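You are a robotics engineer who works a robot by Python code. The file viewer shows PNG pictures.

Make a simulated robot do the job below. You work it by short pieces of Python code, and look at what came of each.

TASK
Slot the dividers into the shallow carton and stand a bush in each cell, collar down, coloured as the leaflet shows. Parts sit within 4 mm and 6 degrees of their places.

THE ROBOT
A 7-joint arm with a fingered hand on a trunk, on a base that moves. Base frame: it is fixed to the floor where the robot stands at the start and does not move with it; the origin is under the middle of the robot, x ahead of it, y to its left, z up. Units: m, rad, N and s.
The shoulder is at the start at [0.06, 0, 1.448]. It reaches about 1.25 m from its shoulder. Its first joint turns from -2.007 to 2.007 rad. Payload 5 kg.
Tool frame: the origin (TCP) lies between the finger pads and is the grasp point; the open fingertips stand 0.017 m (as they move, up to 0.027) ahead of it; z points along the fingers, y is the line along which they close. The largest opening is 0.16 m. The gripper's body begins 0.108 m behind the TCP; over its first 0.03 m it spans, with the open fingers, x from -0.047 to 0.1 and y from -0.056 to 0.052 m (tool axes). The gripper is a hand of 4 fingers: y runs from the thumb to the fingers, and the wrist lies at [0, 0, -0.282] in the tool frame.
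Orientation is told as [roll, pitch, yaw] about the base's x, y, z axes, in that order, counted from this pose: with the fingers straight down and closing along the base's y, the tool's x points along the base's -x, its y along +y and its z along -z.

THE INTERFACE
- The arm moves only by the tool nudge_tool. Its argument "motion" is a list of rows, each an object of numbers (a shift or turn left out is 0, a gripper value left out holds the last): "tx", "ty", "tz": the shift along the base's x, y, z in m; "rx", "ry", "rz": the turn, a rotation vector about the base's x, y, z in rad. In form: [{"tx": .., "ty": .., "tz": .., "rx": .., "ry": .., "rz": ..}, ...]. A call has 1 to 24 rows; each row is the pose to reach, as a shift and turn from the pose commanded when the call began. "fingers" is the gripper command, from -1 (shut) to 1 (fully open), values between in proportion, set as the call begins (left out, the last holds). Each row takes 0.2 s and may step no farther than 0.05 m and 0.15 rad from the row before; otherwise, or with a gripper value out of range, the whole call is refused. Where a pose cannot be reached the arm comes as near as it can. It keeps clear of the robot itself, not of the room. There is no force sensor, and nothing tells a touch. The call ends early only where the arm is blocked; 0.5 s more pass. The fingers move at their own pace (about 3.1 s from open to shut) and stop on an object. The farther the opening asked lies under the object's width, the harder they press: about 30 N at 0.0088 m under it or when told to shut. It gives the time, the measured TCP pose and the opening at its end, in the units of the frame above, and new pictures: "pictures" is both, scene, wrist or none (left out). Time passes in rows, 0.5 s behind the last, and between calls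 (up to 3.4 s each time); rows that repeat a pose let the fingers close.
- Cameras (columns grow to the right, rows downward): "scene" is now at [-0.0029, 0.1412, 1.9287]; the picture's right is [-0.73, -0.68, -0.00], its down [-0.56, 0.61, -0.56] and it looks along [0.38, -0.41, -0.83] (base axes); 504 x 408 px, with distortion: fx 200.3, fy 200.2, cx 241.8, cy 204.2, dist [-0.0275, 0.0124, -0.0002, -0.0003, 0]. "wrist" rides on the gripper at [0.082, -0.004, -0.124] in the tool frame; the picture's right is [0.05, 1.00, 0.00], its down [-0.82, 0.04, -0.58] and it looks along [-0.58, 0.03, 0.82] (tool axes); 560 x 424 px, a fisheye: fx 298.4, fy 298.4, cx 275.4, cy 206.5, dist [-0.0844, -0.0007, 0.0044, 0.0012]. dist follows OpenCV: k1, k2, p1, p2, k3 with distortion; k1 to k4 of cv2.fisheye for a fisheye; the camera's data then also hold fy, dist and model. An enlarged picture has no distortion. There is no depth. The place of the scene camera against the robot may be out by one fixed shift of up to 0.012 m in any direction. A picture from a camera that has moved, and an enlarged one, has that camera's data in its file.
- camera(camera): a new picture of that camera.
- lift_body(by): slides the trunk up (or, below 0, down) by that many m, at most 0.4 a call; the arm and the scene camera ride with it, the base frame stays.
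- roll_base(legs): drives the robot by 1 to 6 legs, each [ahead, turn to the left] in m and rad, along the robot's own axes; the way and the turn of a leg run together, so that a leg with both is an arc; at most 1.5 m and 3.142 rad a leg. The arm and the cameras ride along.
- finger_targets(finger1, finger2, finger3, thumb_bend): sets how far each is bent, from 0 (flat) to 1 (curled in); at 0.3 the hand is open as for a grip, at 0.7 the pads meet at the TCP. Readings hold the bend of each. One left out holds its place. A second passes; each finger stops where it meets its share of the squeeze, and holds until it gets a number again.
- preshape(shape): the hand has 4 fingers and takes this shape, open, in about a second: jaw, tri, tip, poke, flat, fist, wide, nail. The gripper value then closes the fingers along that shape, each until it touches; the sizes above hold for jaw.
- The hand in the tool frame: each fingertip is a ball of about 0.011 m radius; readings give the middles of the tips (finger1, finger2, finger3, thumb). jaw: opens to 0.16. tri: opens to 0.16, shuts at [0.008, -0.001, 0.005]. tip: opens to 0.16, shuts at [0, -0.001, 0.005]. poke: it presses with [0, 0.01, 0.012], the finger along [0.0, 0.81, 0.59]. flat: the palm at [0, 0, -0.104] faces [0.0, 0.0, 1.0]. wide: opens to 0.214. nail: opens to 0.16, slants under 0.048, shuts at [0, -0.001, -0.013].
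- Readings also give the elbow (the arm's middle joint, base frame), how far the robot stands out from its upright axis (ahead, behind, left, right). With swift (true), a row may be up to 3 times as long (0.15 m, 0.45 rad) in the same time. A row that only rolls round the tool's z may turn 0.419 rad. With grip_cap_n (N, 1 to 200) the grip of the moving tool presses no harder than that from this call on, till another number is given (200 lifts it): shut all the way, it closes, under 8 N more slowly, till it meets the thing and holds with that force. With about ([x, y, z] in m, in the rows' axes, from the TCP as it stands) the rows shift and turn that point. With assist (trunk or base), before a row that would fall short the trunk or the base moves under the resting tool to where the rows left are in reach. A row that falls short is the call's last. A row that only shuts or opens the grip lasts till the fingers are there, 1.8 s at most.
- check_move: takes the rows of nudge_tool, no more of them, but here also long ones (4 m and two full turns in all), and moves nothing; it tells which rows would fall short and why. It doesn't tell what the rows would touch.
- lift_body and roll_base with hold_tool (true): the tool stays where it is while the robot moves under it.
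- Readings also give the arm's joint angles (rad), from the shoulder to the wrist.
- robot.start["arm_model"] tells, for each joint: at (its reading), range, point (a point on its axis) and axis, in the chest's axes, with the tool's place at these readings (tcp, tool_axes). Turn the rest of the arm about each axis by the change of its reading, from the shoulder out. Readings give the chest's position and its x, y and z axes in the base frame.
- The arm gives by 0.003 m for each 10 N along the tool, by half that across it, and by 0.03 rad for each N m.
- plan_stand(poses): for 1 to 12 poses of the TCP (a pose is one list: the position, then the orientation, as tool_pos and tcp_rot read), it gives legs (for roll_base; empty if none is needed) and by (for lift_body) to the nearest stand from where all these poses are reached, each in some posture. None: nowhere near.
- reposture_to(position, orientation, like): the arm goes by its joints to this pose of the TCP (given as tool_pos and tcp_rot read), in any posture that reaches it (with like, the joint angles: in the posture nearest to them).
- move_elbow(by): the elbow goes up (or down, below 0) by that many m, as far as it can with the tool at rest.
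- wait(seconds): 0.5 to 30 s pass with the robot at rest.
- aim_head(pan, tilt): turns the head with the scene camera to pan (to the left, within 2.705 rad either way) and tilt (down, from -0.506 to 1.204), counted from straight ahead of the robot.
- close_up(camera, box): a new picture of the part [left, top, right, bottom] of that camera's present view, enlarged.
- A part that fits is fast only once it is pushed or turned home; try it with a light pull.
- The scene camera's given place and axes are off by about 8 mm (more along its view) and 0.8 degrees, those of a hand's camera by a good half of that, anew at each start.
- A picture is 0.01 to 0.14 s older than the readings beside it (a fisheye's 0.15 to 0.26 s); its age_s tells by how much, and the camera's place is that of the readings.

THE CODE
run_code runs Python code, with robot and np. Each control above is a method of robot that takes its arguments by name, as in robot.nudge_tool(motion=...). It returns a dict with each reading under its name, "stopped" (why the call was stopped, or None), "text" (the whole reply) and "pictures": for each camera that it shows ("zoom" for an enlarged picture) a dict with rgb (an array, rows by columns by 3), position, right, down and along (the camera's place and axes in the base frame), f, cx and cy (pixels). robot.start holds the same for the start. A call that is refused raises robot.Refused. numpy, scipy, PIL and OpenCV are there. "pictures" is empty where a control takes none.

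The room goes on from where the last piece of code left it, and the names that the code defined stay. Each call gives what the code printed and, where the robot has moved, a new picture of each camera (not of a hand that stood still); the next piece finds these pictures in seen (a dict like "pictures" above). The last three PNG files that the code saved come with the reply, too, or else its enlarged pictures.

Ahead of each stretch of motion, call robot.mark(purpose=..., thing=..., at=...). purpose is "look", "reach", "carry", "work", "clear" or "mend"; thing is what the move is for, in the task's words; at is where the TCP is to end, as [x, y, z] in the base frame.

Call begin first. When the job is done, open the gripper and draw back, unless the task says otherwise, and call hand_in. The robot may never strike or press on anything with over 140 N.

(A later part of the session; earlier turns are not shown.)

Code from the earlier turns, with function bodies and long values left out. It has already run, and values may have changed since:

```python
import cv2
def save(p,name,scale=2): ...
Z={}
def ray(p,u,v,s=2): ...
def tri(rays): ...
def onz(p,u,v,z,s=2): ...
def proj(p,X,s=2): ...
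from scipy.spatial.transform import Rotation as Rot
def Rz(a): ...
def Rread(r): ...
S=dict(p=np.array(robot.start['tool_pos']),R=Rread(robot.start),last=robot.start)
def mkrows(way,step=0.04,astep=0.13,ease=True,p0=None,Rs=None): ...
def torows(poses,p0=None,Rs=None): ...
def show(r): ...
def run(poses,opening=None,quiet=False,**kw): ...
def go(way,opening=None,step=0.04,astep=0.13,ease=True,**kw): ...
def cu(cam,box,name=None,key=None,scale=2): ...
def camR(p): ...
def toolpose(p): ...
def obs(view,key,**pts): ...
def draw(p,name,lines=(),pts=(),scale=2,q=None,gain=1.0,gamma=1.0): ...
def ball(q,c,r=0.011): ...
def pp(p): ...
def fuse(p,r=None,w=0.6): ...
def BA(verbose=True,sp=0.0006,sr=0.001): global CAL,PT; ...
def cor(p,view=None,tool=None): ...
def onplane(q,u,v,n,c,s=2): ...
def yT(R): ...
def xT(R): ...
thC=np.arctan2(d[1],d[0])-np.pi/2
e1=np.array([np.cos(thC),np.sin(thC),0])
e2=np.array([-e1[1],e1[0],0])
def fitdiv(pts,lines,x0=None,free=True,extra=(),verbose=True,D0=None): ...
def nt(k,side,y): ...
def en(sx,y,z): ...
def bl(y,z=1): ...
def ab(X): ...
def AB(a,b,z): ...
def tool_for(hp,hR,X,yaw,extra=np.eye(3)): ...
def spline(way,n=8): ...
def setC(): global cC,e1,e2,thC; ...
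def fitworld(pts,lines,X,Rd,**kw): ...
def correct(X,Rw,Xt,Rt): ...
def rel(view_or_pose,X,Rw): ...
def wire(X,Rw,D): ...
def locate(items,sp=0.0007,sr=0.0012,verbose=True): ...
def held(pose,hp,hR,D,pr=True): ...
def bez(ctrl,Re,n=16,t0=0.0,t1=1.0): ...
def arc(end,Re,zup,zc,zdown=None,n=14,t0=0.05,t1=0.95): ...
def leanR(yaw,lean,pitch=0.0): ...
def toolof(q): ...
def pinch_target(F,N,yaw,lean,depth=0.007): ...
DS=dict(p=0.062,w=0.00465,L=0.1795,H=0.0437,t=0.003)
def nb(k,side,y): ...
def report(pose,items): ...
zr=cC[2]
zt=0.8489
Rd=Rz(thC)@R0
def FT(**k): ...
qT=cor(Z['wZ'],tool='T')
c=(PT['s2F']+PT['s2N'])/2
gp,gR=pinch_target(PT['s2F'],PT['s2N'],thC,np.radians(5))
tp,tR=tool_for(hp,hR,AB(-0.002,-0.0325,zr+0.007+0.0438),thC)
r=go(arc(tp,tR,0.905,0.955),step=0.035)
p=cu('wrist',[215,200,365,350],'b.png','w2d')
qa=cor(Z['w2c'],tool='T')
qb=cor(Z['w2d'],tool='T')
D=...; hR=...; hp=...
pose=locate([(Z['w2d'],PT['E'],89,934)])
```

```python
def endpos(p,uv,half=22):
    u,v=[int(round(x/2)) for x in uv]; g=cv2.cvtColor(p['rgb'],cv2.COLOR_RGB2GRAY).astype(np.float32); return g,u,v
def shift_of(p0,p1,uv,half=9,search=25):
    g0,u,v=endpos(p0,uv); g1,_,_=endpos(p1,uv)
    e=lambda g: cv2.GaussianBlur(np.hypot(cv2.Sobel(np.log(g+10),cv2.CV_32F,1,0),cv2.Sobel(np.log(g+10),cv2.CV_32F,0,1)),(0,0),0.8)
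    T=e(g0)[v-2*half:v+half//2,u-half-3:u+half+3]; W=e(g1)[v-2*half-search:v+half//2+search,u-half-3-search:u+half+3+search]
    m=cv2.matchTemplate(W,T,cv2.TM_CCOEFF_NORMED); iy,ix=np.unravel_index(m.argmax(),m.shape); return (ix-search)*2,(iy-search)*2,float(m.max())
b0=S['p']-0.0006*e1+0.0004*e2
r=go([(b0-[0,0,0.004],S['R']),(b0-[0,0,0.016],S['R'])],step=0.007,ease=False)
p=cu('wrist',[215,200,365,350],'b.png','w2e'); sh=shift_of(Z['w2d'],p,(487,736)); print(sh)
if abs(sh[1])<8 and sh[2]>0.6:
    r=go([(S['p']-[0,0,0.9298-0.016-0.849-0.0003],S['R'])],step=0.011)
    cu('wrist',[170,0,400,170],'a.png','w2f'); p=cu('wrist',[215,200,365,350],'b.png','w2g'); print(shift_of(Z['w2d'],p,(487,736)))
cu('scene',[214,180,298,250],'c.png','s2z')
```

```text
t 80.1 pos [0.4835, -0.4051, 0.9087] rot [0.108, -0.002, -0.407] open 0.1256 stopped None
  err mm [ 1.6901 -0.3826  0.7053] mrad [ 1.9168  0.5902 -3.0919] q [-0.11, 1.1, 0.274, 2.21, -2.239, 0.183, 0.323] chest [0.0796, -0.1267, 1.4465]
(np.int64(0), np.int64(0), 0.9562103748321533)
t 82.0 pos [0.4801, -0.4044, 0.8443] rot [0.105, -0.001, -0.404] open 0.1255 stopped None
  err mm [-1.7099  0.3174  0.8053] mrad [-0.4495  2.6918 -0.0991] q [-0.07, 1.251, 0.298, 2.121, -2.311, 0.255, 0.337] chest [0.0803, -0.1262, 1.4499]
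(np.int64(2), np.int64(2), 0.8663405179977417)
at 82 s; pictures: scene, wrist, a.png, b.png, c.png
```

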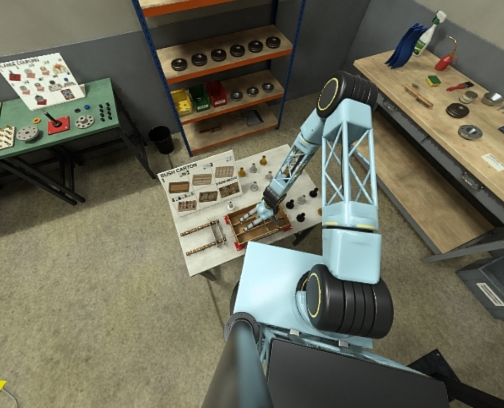

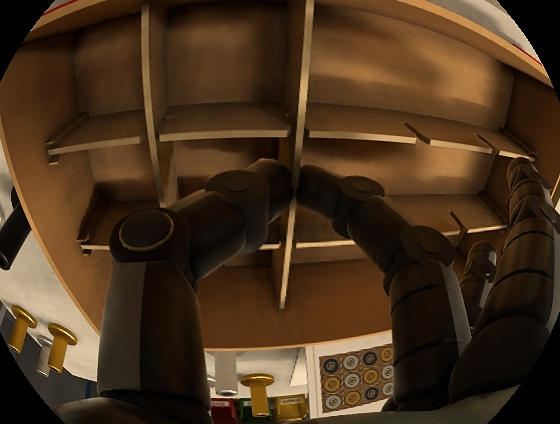

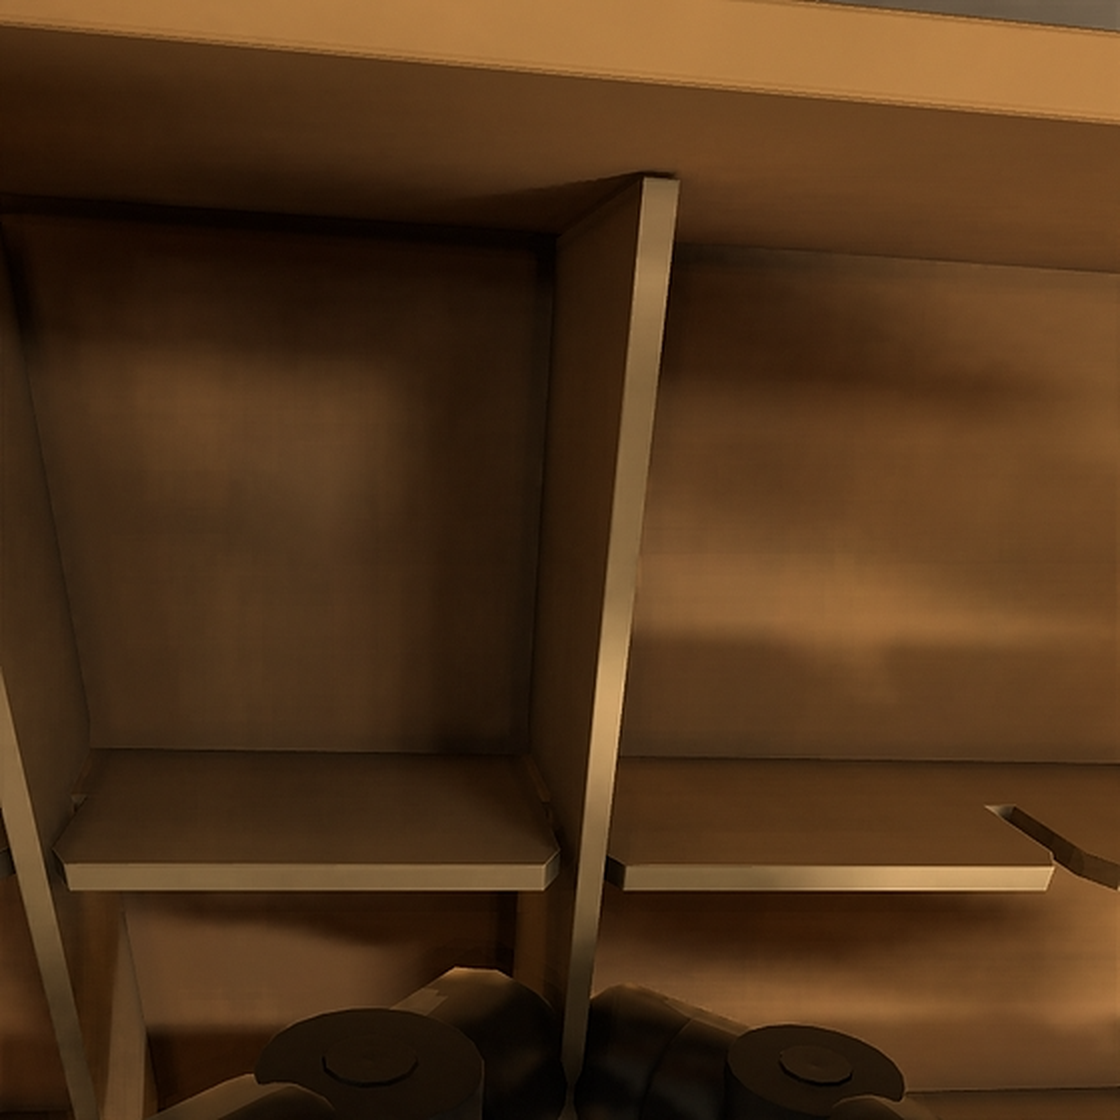

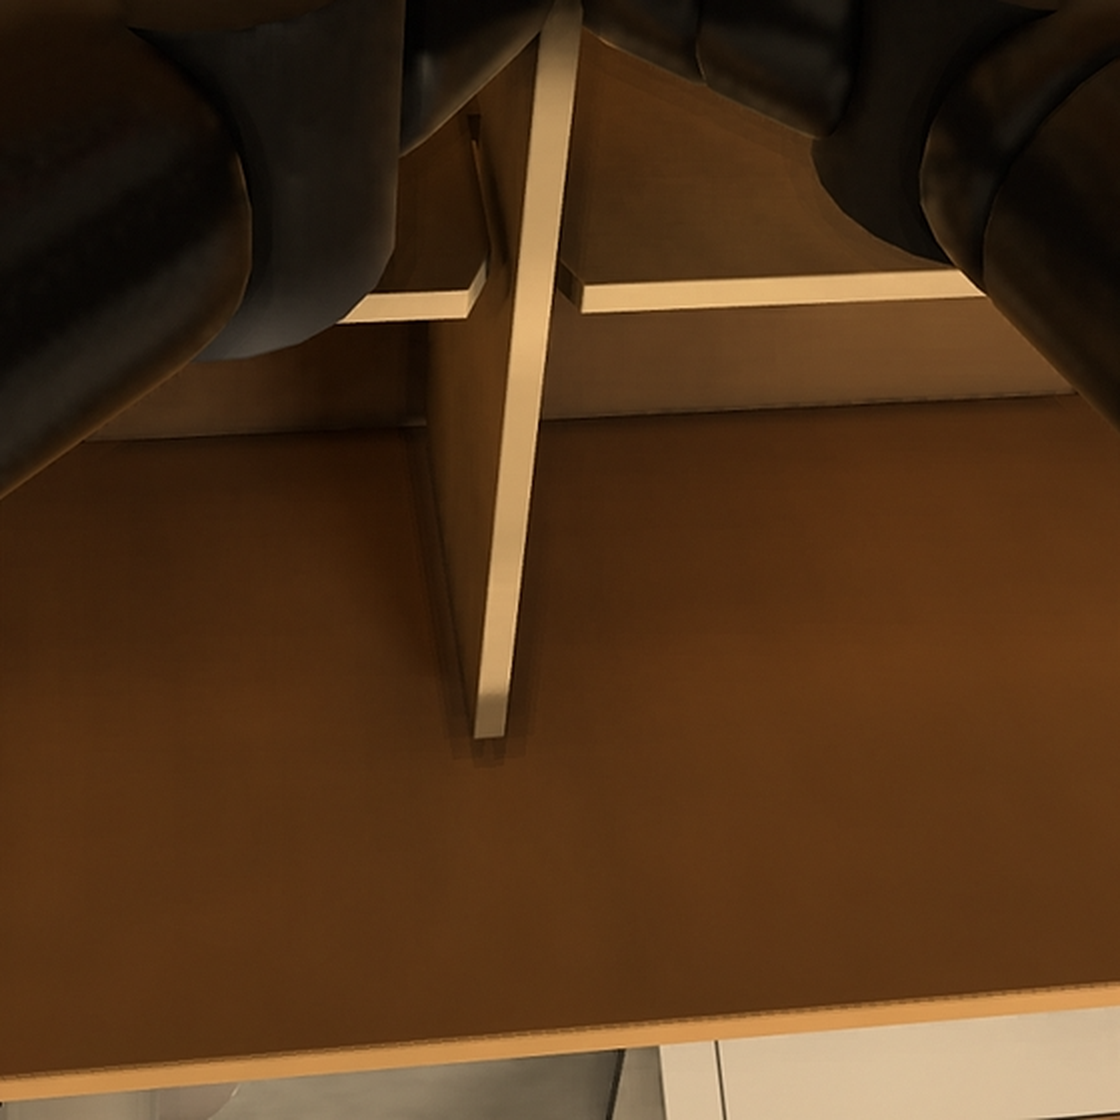

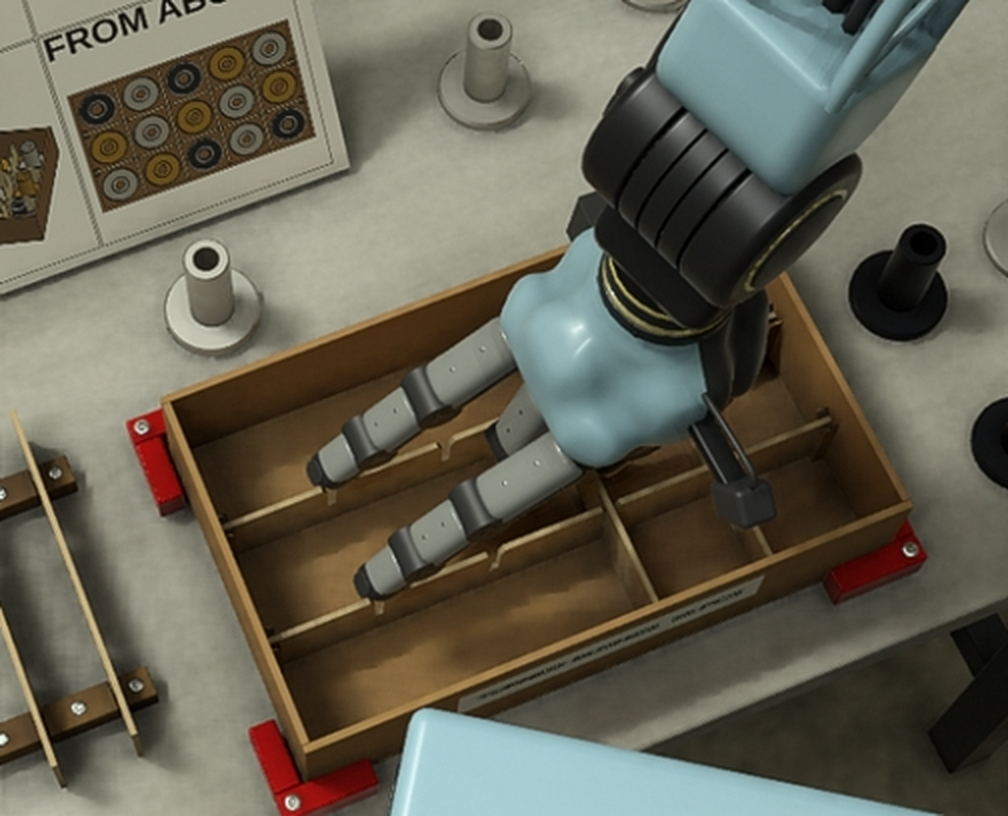

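```python
robot.mark(purpose='clear',thing='short divider',at=(S['p']+[0,0,0.06]).tolist())
r=run([(S['p'],S['R'])],opening=0.014); print(r['fingertips'],r['bend'])
c=(PT['s3F']+PT['s3N'])/2
robot.mark(purpose='reach',thing='short divider',at=[float(c[0]),float(c[1]),0.843])
gp,gR=pinch_target(PT['s3F'],PT['s3N'],thC,np.radians(5))
r=go(arc(gp+[0,0,0.03],gR,0.90,0.94,0.885),step=0.04); print(r['shape'],r['fingertips'],r['bend'])
cu('wrist',[170,0,400,200],'a.png','w3a'); p=cu('wrist',[190,170,400,380],'b.png','w3b'); pp(p)
cu('scene',[214,180,298,250],'c.png','s3z')
```

```text
t 83.3 pos [0.4802, -0.4045, 0.8444] rot [0.105, -0.001, -0.406] open 0.0148 stopped None
  err mm [-1.6099  0.2174  0.9053] mrad [-0.4468  2.6922 -2.0991] q [-0.07, 1.251, 0.3, 2.122, -2.313, 0.255, 0.337] chest [0.0803, -0.1263, 1.4498]
[[0.0301, 0.1249, -0.016], [0.0001, 0.0173, 0.0061], [-0.0306, 0.1249, -0.015], [0.0, -0.0203, 0.0047]] [0.01, 0.66, 0.01, 0.66]
t 86.0 pos [0.6381, -0.1468, 0.8747] rot [0.085, -0.001, -0.404] open 0.0148 stopped None
  err mm [0.6355 0.9344 1.6739] mrad [-2.4771 -0.0315 -2.3646] q [-0.695, 1.197, 0.347, 1.998, -1.772, 0.246, 0.428] chest [0.079, -0.1258, 1.4474]
tip [[0.0303, 0.1253, -0.0149], [0.0001, 0.0173, 0.0061], [-0.0306, 0.1249, -0.015], [0.0, -0.0203, 0.0047]] [0.01, 0.66, 0.01, 0.66]
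cam-derived [ 0.6393 -0.1473  0.8737] [ 0.0834  0.0004 -0.4017] err mm [1.8603 0.4191 0.7012] mrad [-3.424   1.8518 -0.1087]
at 86 s; pictures: scene, wrist, a.png, b.png, c.png
```

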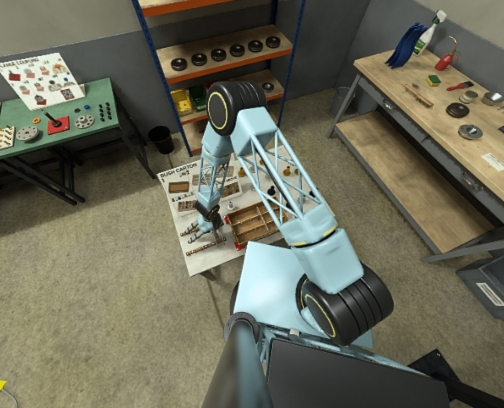

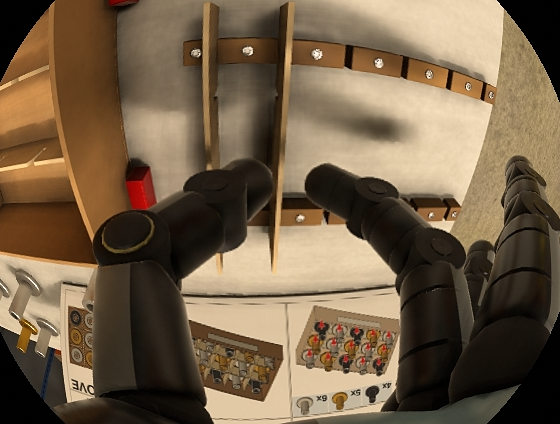

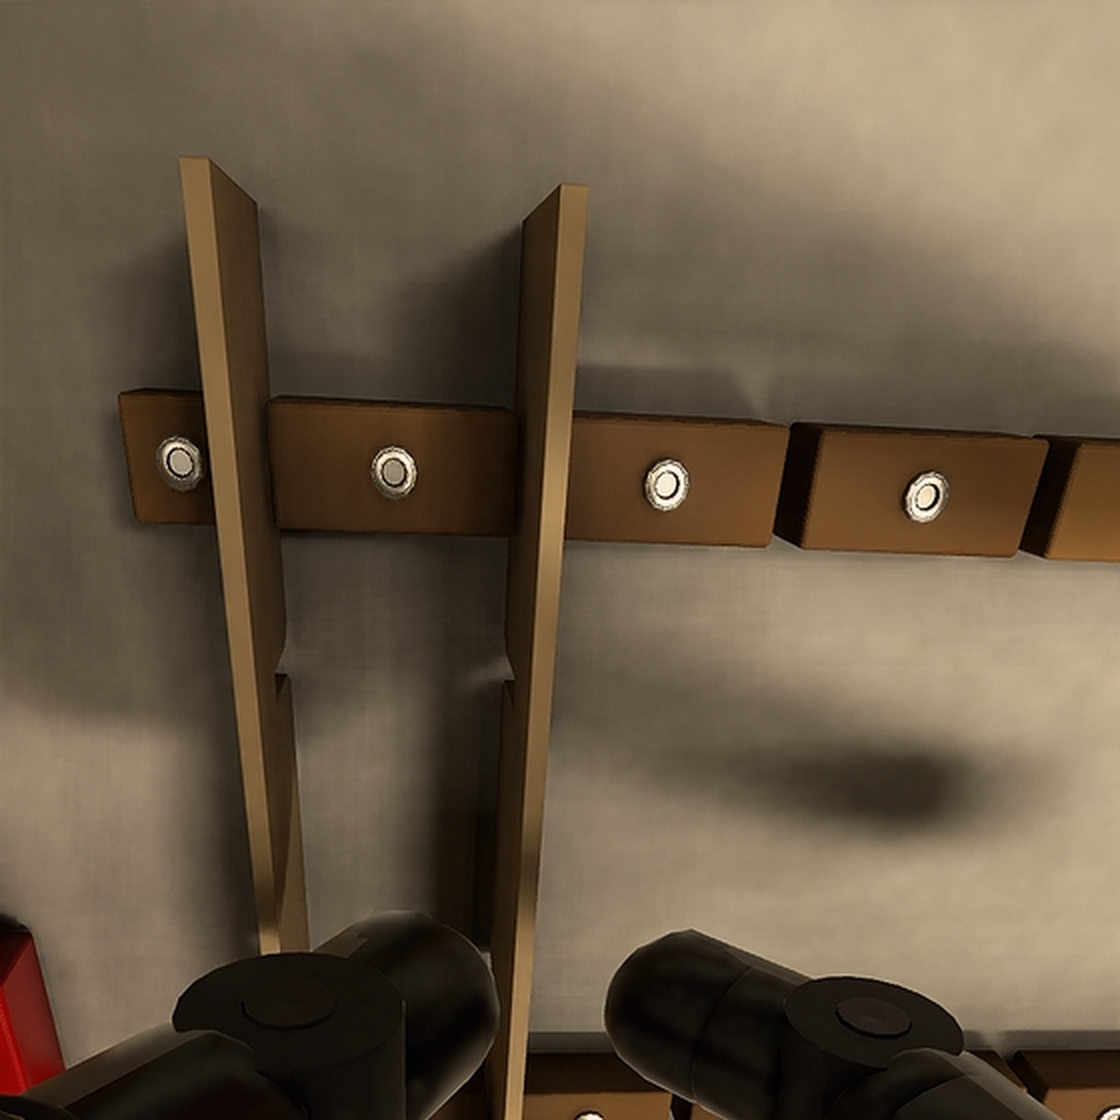

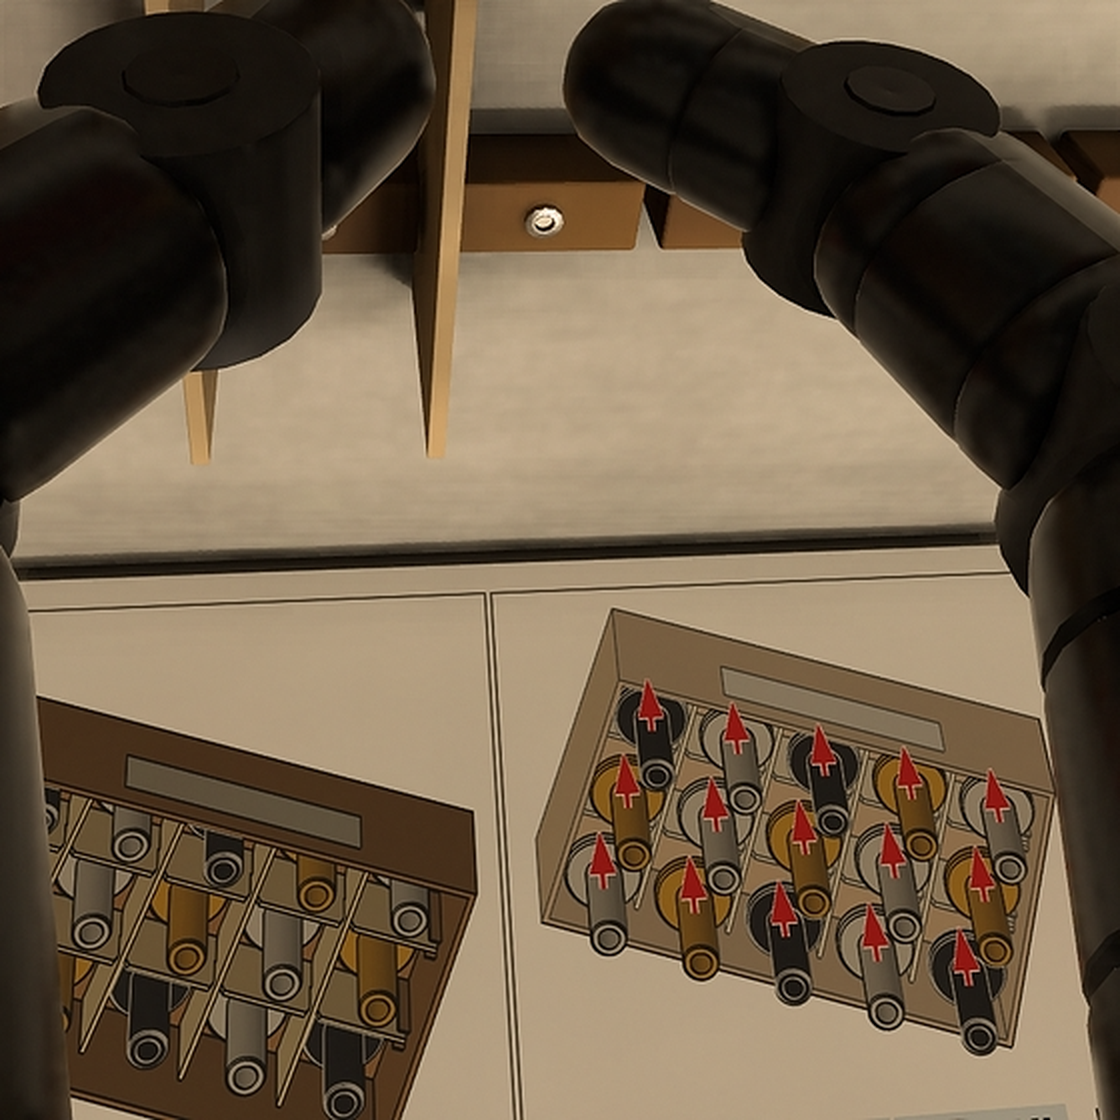

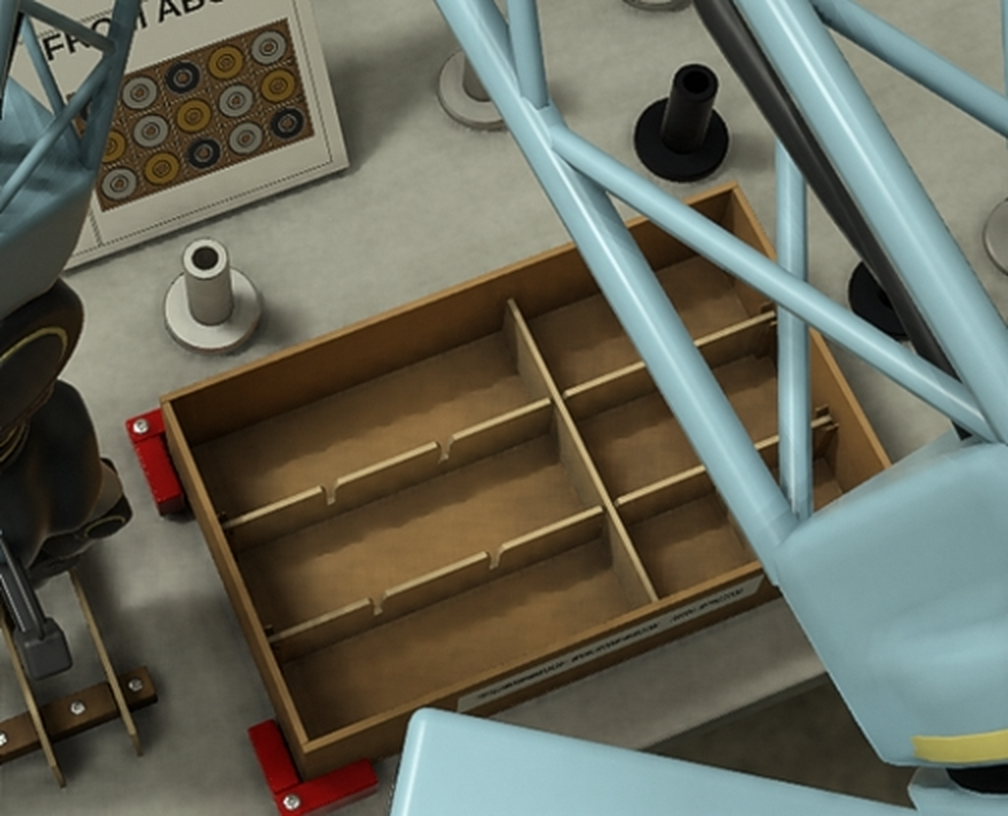

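```python
pose=locate([(Z['w3a'],PT['s3N'],574,184),(Z['w3a'],PT['s4N'],195,157),(Z['w3b'],PT['s3F'],436,458),(Z['w3b'],PT['s4F'],201,464)])
print(ab(pose[0]),ab(gp))
tp,tR=correct(pose[0],pose[1],gp,gR)
r=go([(tp,tR)],step=0.02)
r=run([(S['p'],S['R'])],opening=0.0); print(r['fingertips'],r['bend'])
r=FT(finger1=0.0,finger3=0.0)
robot.mark(purpose='carry',thing='short divider',at=[float(x) for x in AB(0,0.093,0.846)])
hp=np.array([-0.0008,0.0018,-0.004]); hR=Rot.from_rotvec(np.radians([6.3,0.2,-0.2])).as_matrix()
tp,tR=tool_for(hp,hR,AB(-0.002,0.0925,zr+0.007+0.0438),thC)
r=go(arc(tp,tR,0.915,0.95),step=0.035); print(r['fingertips'],r['bend'])
cu('wrist',[170,0,400,170],'a.png','w3c'); p=cu('wrist',[215,200,365,350],'b.png','w3d'); pp(p)
```

```text
locate d [-2.7101  0.209  -0.9548  0.2333  0.668  -0.4118] max res 3.8715092238800133
[0.0382 0.2651 0.8734] [0.04   0.2649 0.843 ]
t 87.0 pos [0.6401, -0.1482, 0.8423] rot [0.085, -0.001, -0.404] open 0.0148 stopped None
  err mm [ 1.0486  0.4679 -0.3958] mrad [-5.0983  1.3599 -4.2394] q [-0.682, 1.265, 0.356, 1.95, -1.84, 0.265, 0.464] chest [0.0791, -0.1256, 1.4473]
t 88.5 pos [0.6401, -0.1482, 0.8424] rot [0.085, -0.001, -0.403] open 0.0003 stopped None
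  err mm [ 1.0486  0.4679 -0.2958] mrad [-5.099   1.3574 -3.2394] q [-0.681, 1.265, 0.358, 1.95, -1.841, 0.267, 0.466] chest [0.0791, -0.1257, 1.4473]
[[0.0294, 0.113, -0.0048], [0.0002, 0.0083, 0.0057], [-0.0294, 0.1127, -0.005], [0.0001, -0.0111, 0.0035]] [0.12, 0.71, 0.12, 0.7]
t 89.4 tips [[0.0299, 0.1257, -0.0167], [0.0002, 0.0083, 0.0057], [-0.0295, 0.1257, -0.0169], [0.0001, -0.0111, 0.0035]] [0.0, 0.71, 0.0, 0.7] None
t 91.9 pos [0.5323, -0.2898, 0.9234] rot [0.107, -0.001, -0.409] open 0.1288 stopped None
  err mm [ 1.9578  1.2208 -0.4831] mrad [-1.8146  3.2762 -5.0967] q [-0.278, 1.101, 0.393, 2.244, -2.138, 0.288, 0.457] chest [0.0808, -0.1252, 1.4463]
[[0.0295, 0.1278, -0.0183], [0.0002, 0.0083, 0.0057], [-0.0295, 0.1257, -0.0169], [0.0001, -0.0111, 0.0035]] [0.0, 0.71, 0.0, 0.7]
cam-derived [ 0.5323 -0.291   0.9232] [ 0.106  -0.0008 -0.4074] err mm [ 1.9117  0.0558 -0.7079] mrad [-2.6835  3.8709 -3.4547]
at 92 s; pictures: scene, wrist, a.png, b.png
```

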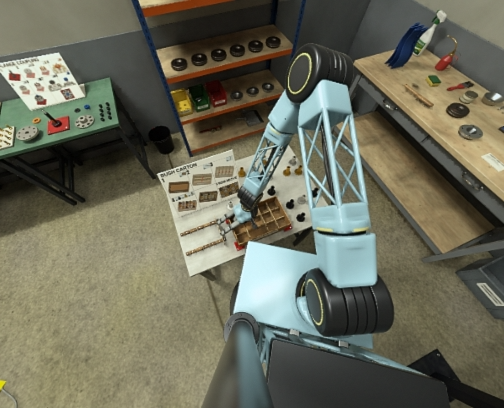

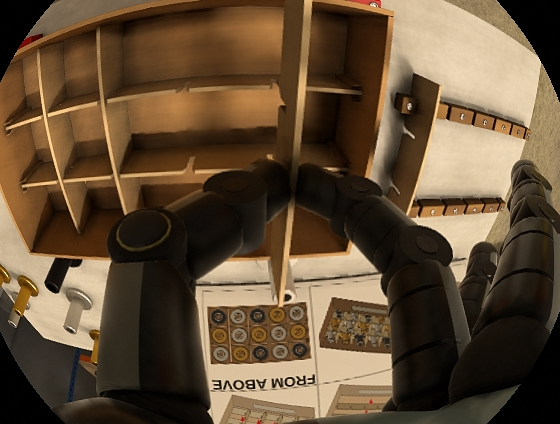

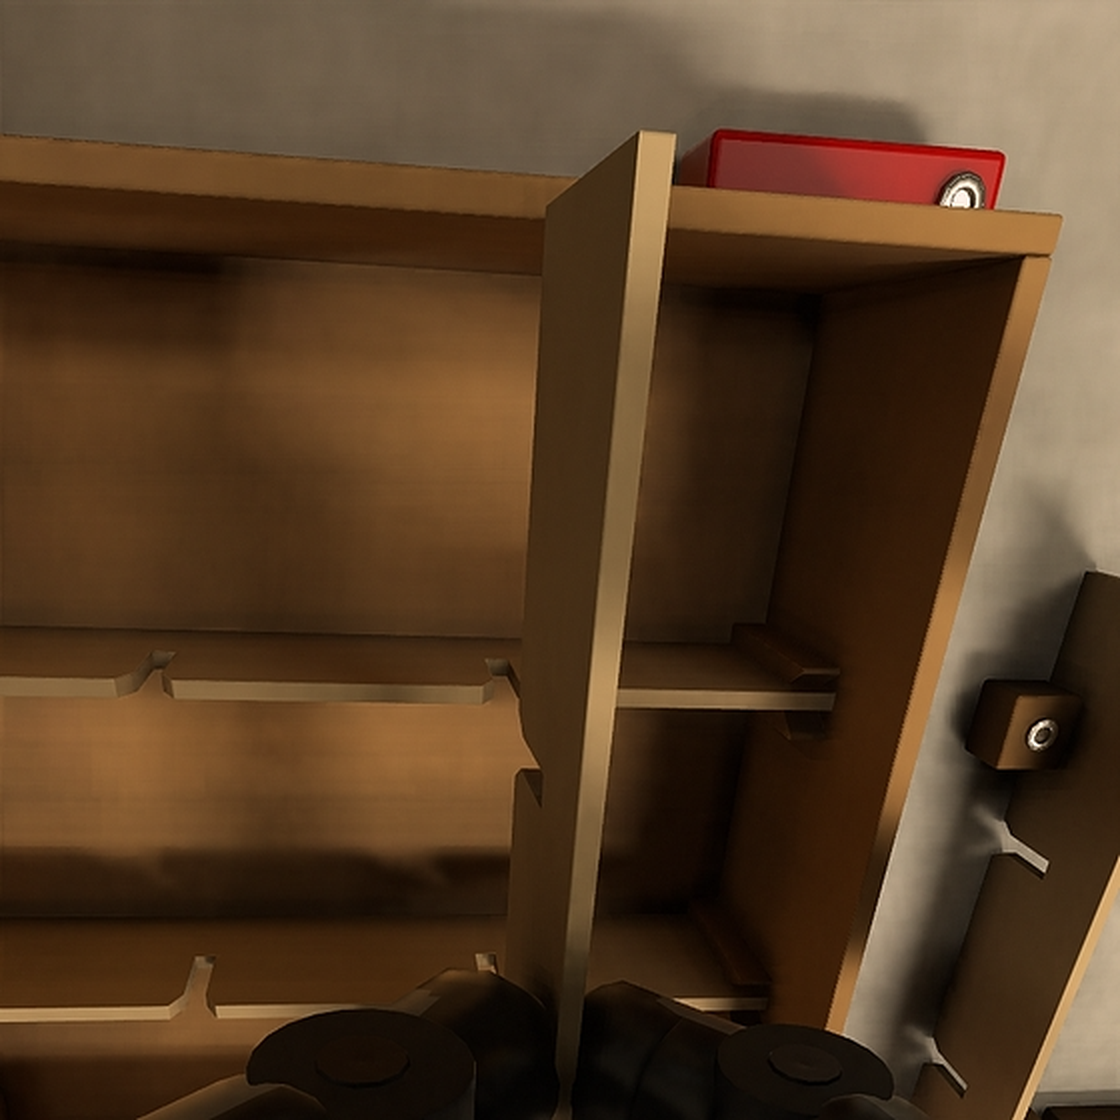

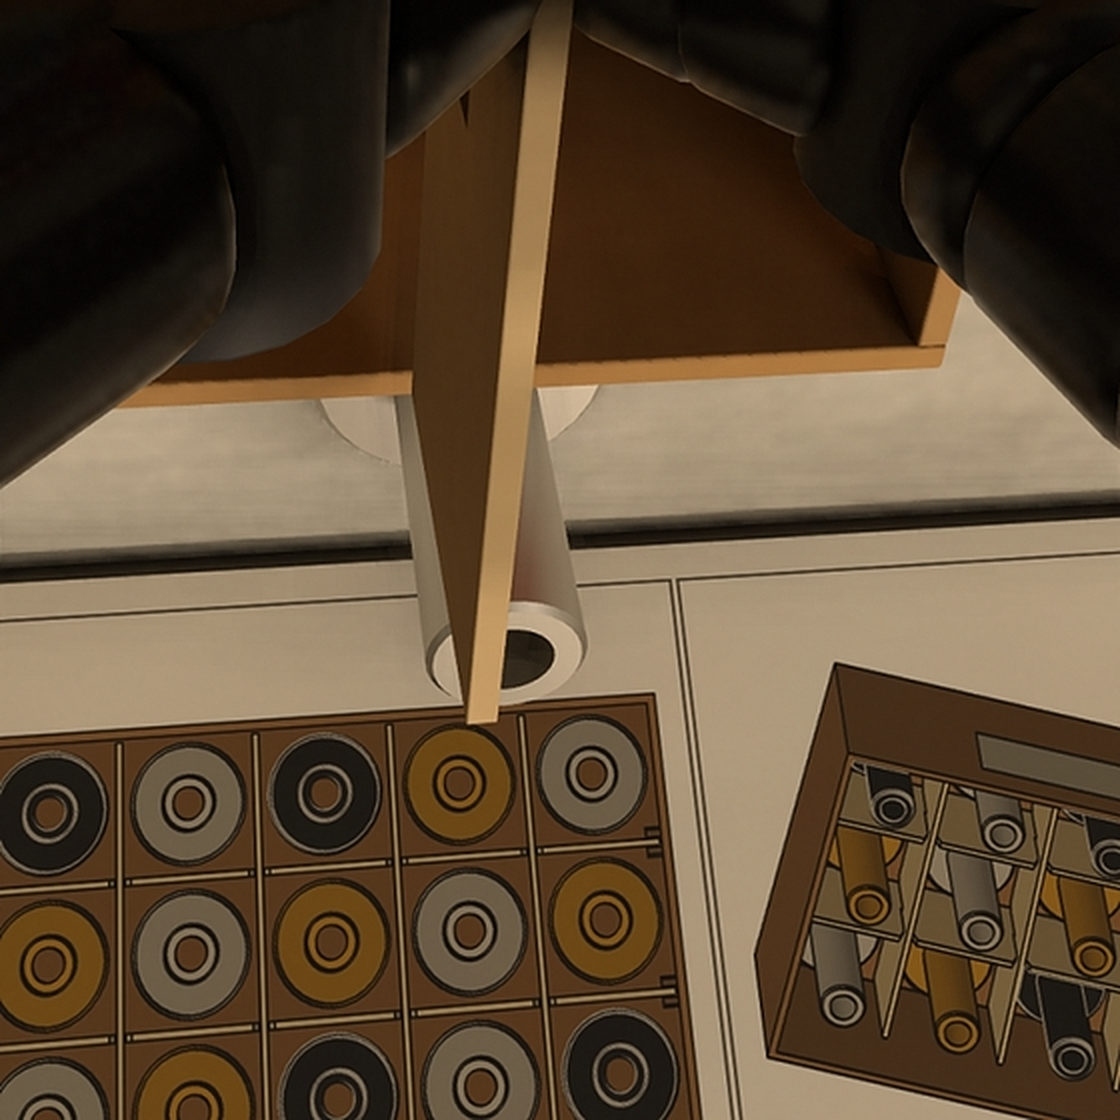

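```python
qa=cor(Z['w3c'],tool='T'); qb=cor(Z['w3d'],tool='T')
hp,hR,D=fitdiv([(qa,en(1,-1,0),639,131),(qa,en(1,1,0),676,133),(qa,en(1,-1,1),546,208),(qb,en(-1,-1,0),466,724),(qb,en(-1,1,0),498,722),(qb,en(-1,-1,1),412,389),(qa,nb(.5,-1,-1),514,775)],[(qa,bl(-1),523,630)],D0=DS,free=False)
pose=locate([(Z['w3d'],PT['J'],506,658)])
X,Rw=held(pose,hp,hR,D)
report(pose,[('near inner','w3c',500,216,zr),('near outer','w3c',500,172,zr),('far inner','w3d',380,373,zr),('far outer','w3d',380,396,zr),('near notch R1','w3c',483,694,zt),('near notch2a','w3c',114,688,zt),('near notch2b','w3c',173,689,zt),('far notch2a','w3c',170,1013,zt),('far notch2b','w3c',216,1011,zt),('NL','w3c',1062,215,zr),('FL','w3d',941,366,zr)])
```

```text
pos mm [ 1.3966  1.6607 -4.6923] rot deg [ 7.7074  0.3735 -0.0795] sd [0.1656 0.0823 0.3638] [0.1685 0.2594 0.0569] 
dims {'p': np.float64(0.062), 'w': np.float64(0.00465), 'L': np.float64(0.18), 'H': np.float64(0.04382), 't': np.float64(0.003)} rms 0.6452135940561984 max 2.1191911862482495
locate d [-0.3181 -0.968  -0.1021 -0.1447  0.099  -0.488 ] max res 1.3828519932518546
end 1 top [-0.0926  0.0934  0.9286] bottom [-0.0929  0.0921  0.8848]
end -1 top [0.0874 0.0921 0.9275] bottom [0.0871 0.0909 0.8837]
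near inner [-0.0923  0.0863  0.8773]
near outer [-0.0962  0.0861  0.8773]
far inner [0.0905 0.0863 0.8773]
far outer [0.0944 0.0863 0.8773]
near notch R1 [-0.0326  0.0886  0.8489]
near notch2a [-0.0325  0.0263  0.8489]
near notch2b [-0.0325  0.0359  0.8489]
far notch2a [0.0297 0.0263 0.8489]
far notch2b [0.0294 0.0355 0.8489]
NL [-0.096   0.1561  0.8773]
FL [0.0941 0.1562 0.8773]
at 92 s; pictures: none, as the robot has not moved
```

```python
tp,tR=correct(X,Rw,AB(-0.0008,0.093,zr+0.0438+0.002),Rd)
r=go([(tp,tR)],step=0.01)
cu('wrist',[170,0,400,170],'a.png','w3e'); p=cu('wrist',[215,200,365,350],'b.png','w3f'); pp(p)
```

```text
t 92.6 pos [0.5336, -0.2929, 0.9188] rot [0.134, -0.011, -0.399] open 0.1288 stopped None
  err mm [ 1.4214 -1.4969 -0.049 ] mrad [-4.5229 -0.321  -1.8365] q [-0.234, 1.124, 0.415, 2.239, -2.185, 0.293, 0.457] chest [0.0798, -0.1259, 1.4476]
cam-derived [ 0.534  -0.2926  0.9194] [ 0.1323 -0.0092 -0.3994] err mm [ 1.8072 -1.2308  0.5057] mrad [-5.4114  2.0452 -2.2894]
at 93 s; pictures: scene, wrist, a.png, b.png
```

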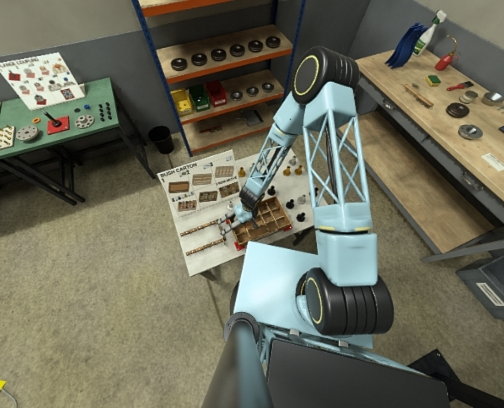

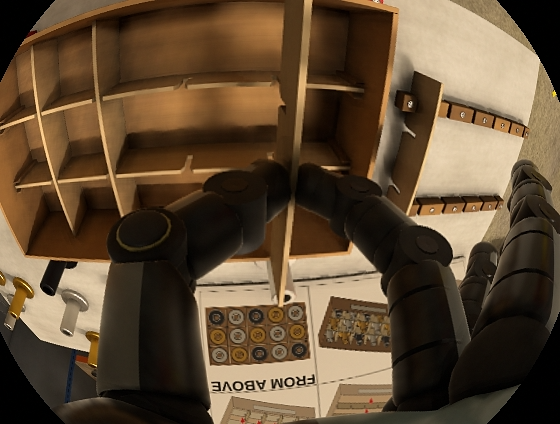

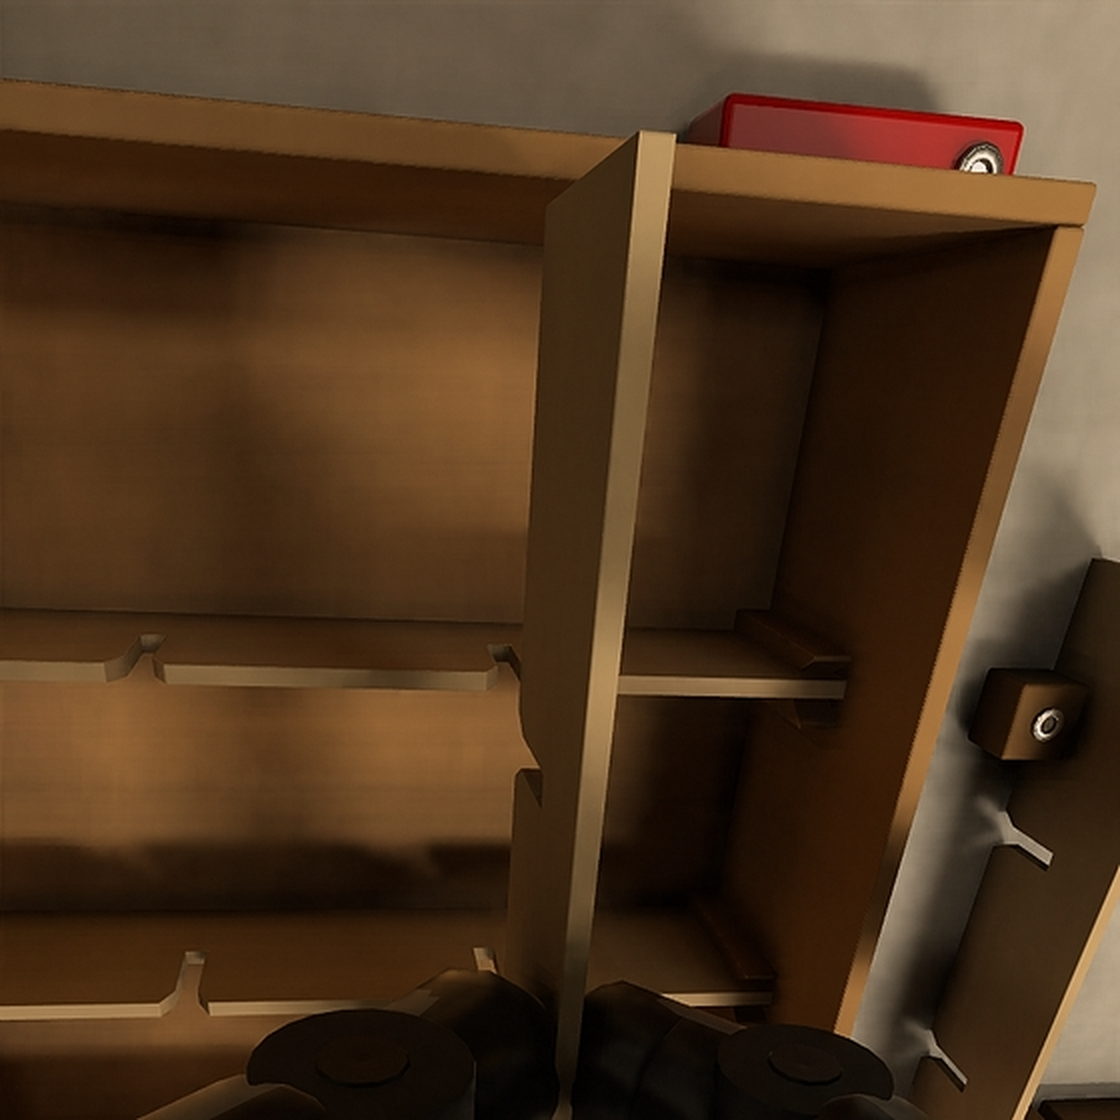

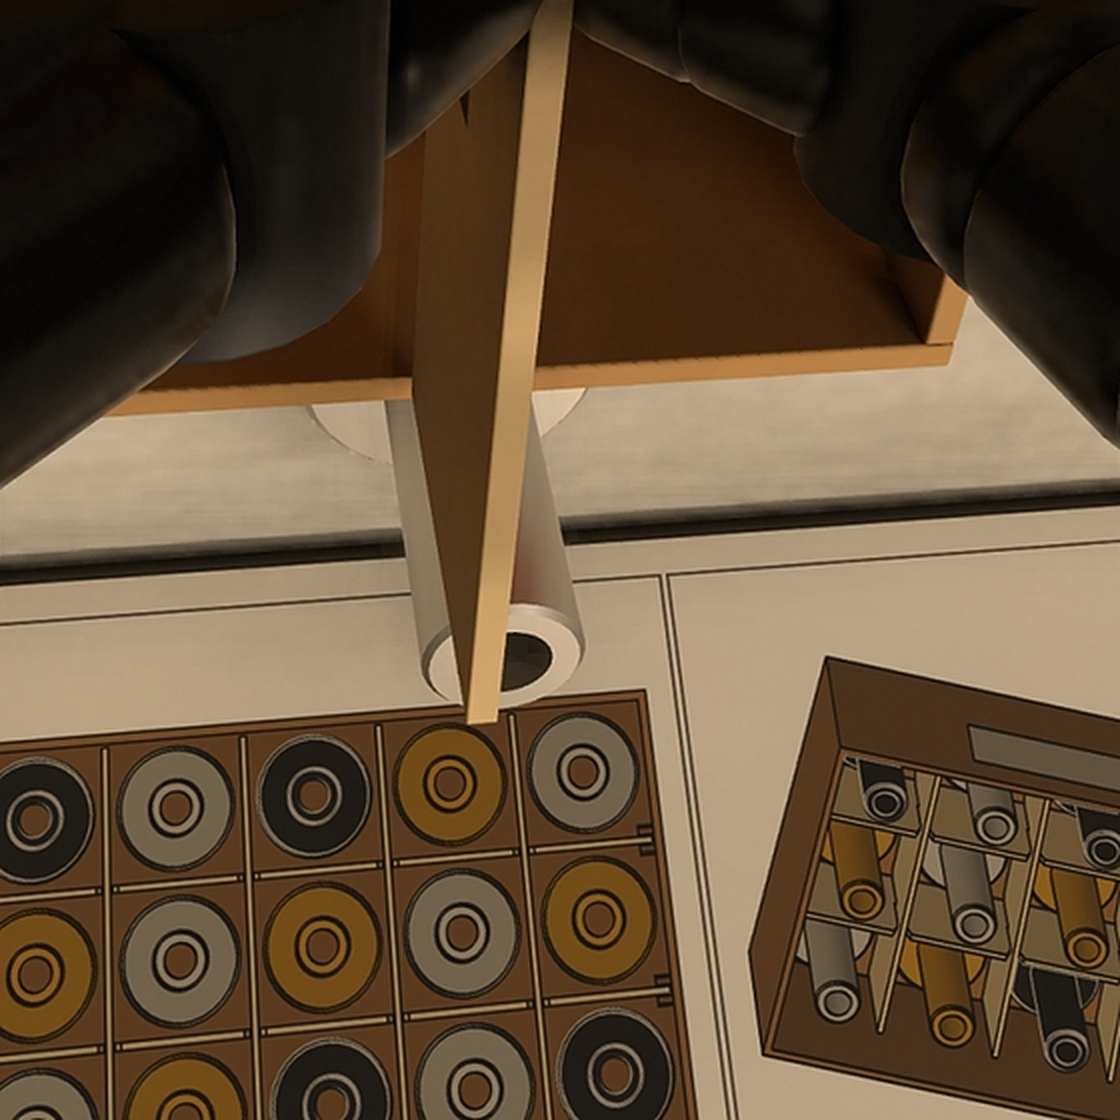

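```python
pose=locate([(Z['w3f'],PT['J'],503,661)]); X,Rw=held(pose,hp,hR,D)
q=cor(Z['w3e'],tool=pose); nb_=np.mean([ab(onz(q,487,680,zt))[1]+0.00465,(ab(onz(q,106,672,zt))[1]+ab(onz(q,166,674,zt))[1])/2+0.062,(ab(onz(q,163,1011,zt))[1]+ab(onz(q,210,1009,zt))[1])/2+0.062]); print(nb_,ab(X))
b0=S['p']-0.0011*e1+(nb_-ab(X)[1])*e2*0.7
r=run([(b0,S['R']),(b0-[0,0,0.004],S['R']),(b0-[0,0,0.010],S['R'])])
p=cu('wrist',[215,200,365,350],'b.png','w3g'); sh=shift_of(Z['w3d'],p,(482,723)); print(sh)
if abs(sh[1])<8 and sh[2]>0.6:
    r=go([(S['p']-[0,0,ab(X)[2]-0.010-0.849-0.0003],S['R'])],step=0.011)
    cu('wrist',[170,0,400,170],'a.png','w3h'); p=cu('wrist',[215,200,365,350],'b.png','w3i'); print(shift_of(Z['w3d'],p,(482,723)))
cu('scene',[214,180,298,250],'c.png','s3y')
```

```text
locate d [-0.3726 -1.1347 -0.1653 -0.1498  0.1314 -0.5643] max res 1.6209368464658822
end 1 top [-0.0903  0.0905  0.9234] bottom [-0.0901  0.0904  0.8796]
end -1 top [0.0897 0.0909 0.9241] bottom [0.0899 0.0908 0.8802]
0.09306717974438838 [-0.0003  0.0907  0.9237]
t 93.6 pos [0.5327, -0.2896, 0.9085] rot [0.134, -0.01, -0.398] open 0.1288 stopped None
  err mm [ 0.8839 -0.1633 -0.349 ] mrad [-4.1356  0.5987 -0.8344] q [-0.222, 1.154, 0.426, 2.232, -2.204, 0.316, 0.463] chest [0.0811, -0.1254, 1.4485]
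(np.int64(0), np.int64(0), 0.6974342465400696)
t 95.3 pos [0.533, -0.2905, 0.8464] rot [0.134, -0.012, -0.398] open 0.1286 stopped None
  err mm [ 1.1839 -1.0633  1.9642] mrad [-4.91   -1.2453 -0.8385] q [-0.197, 1.299, 0.429, 2.149, -2.286, 0.375, 0.476] chest [0.0813, -0.1255, 1.4449]
(np.int64(2), np.int64(6), 0.49224719405174255)
at 95 s; pictures: scene, wrist, a.png, b.png, c.png
```

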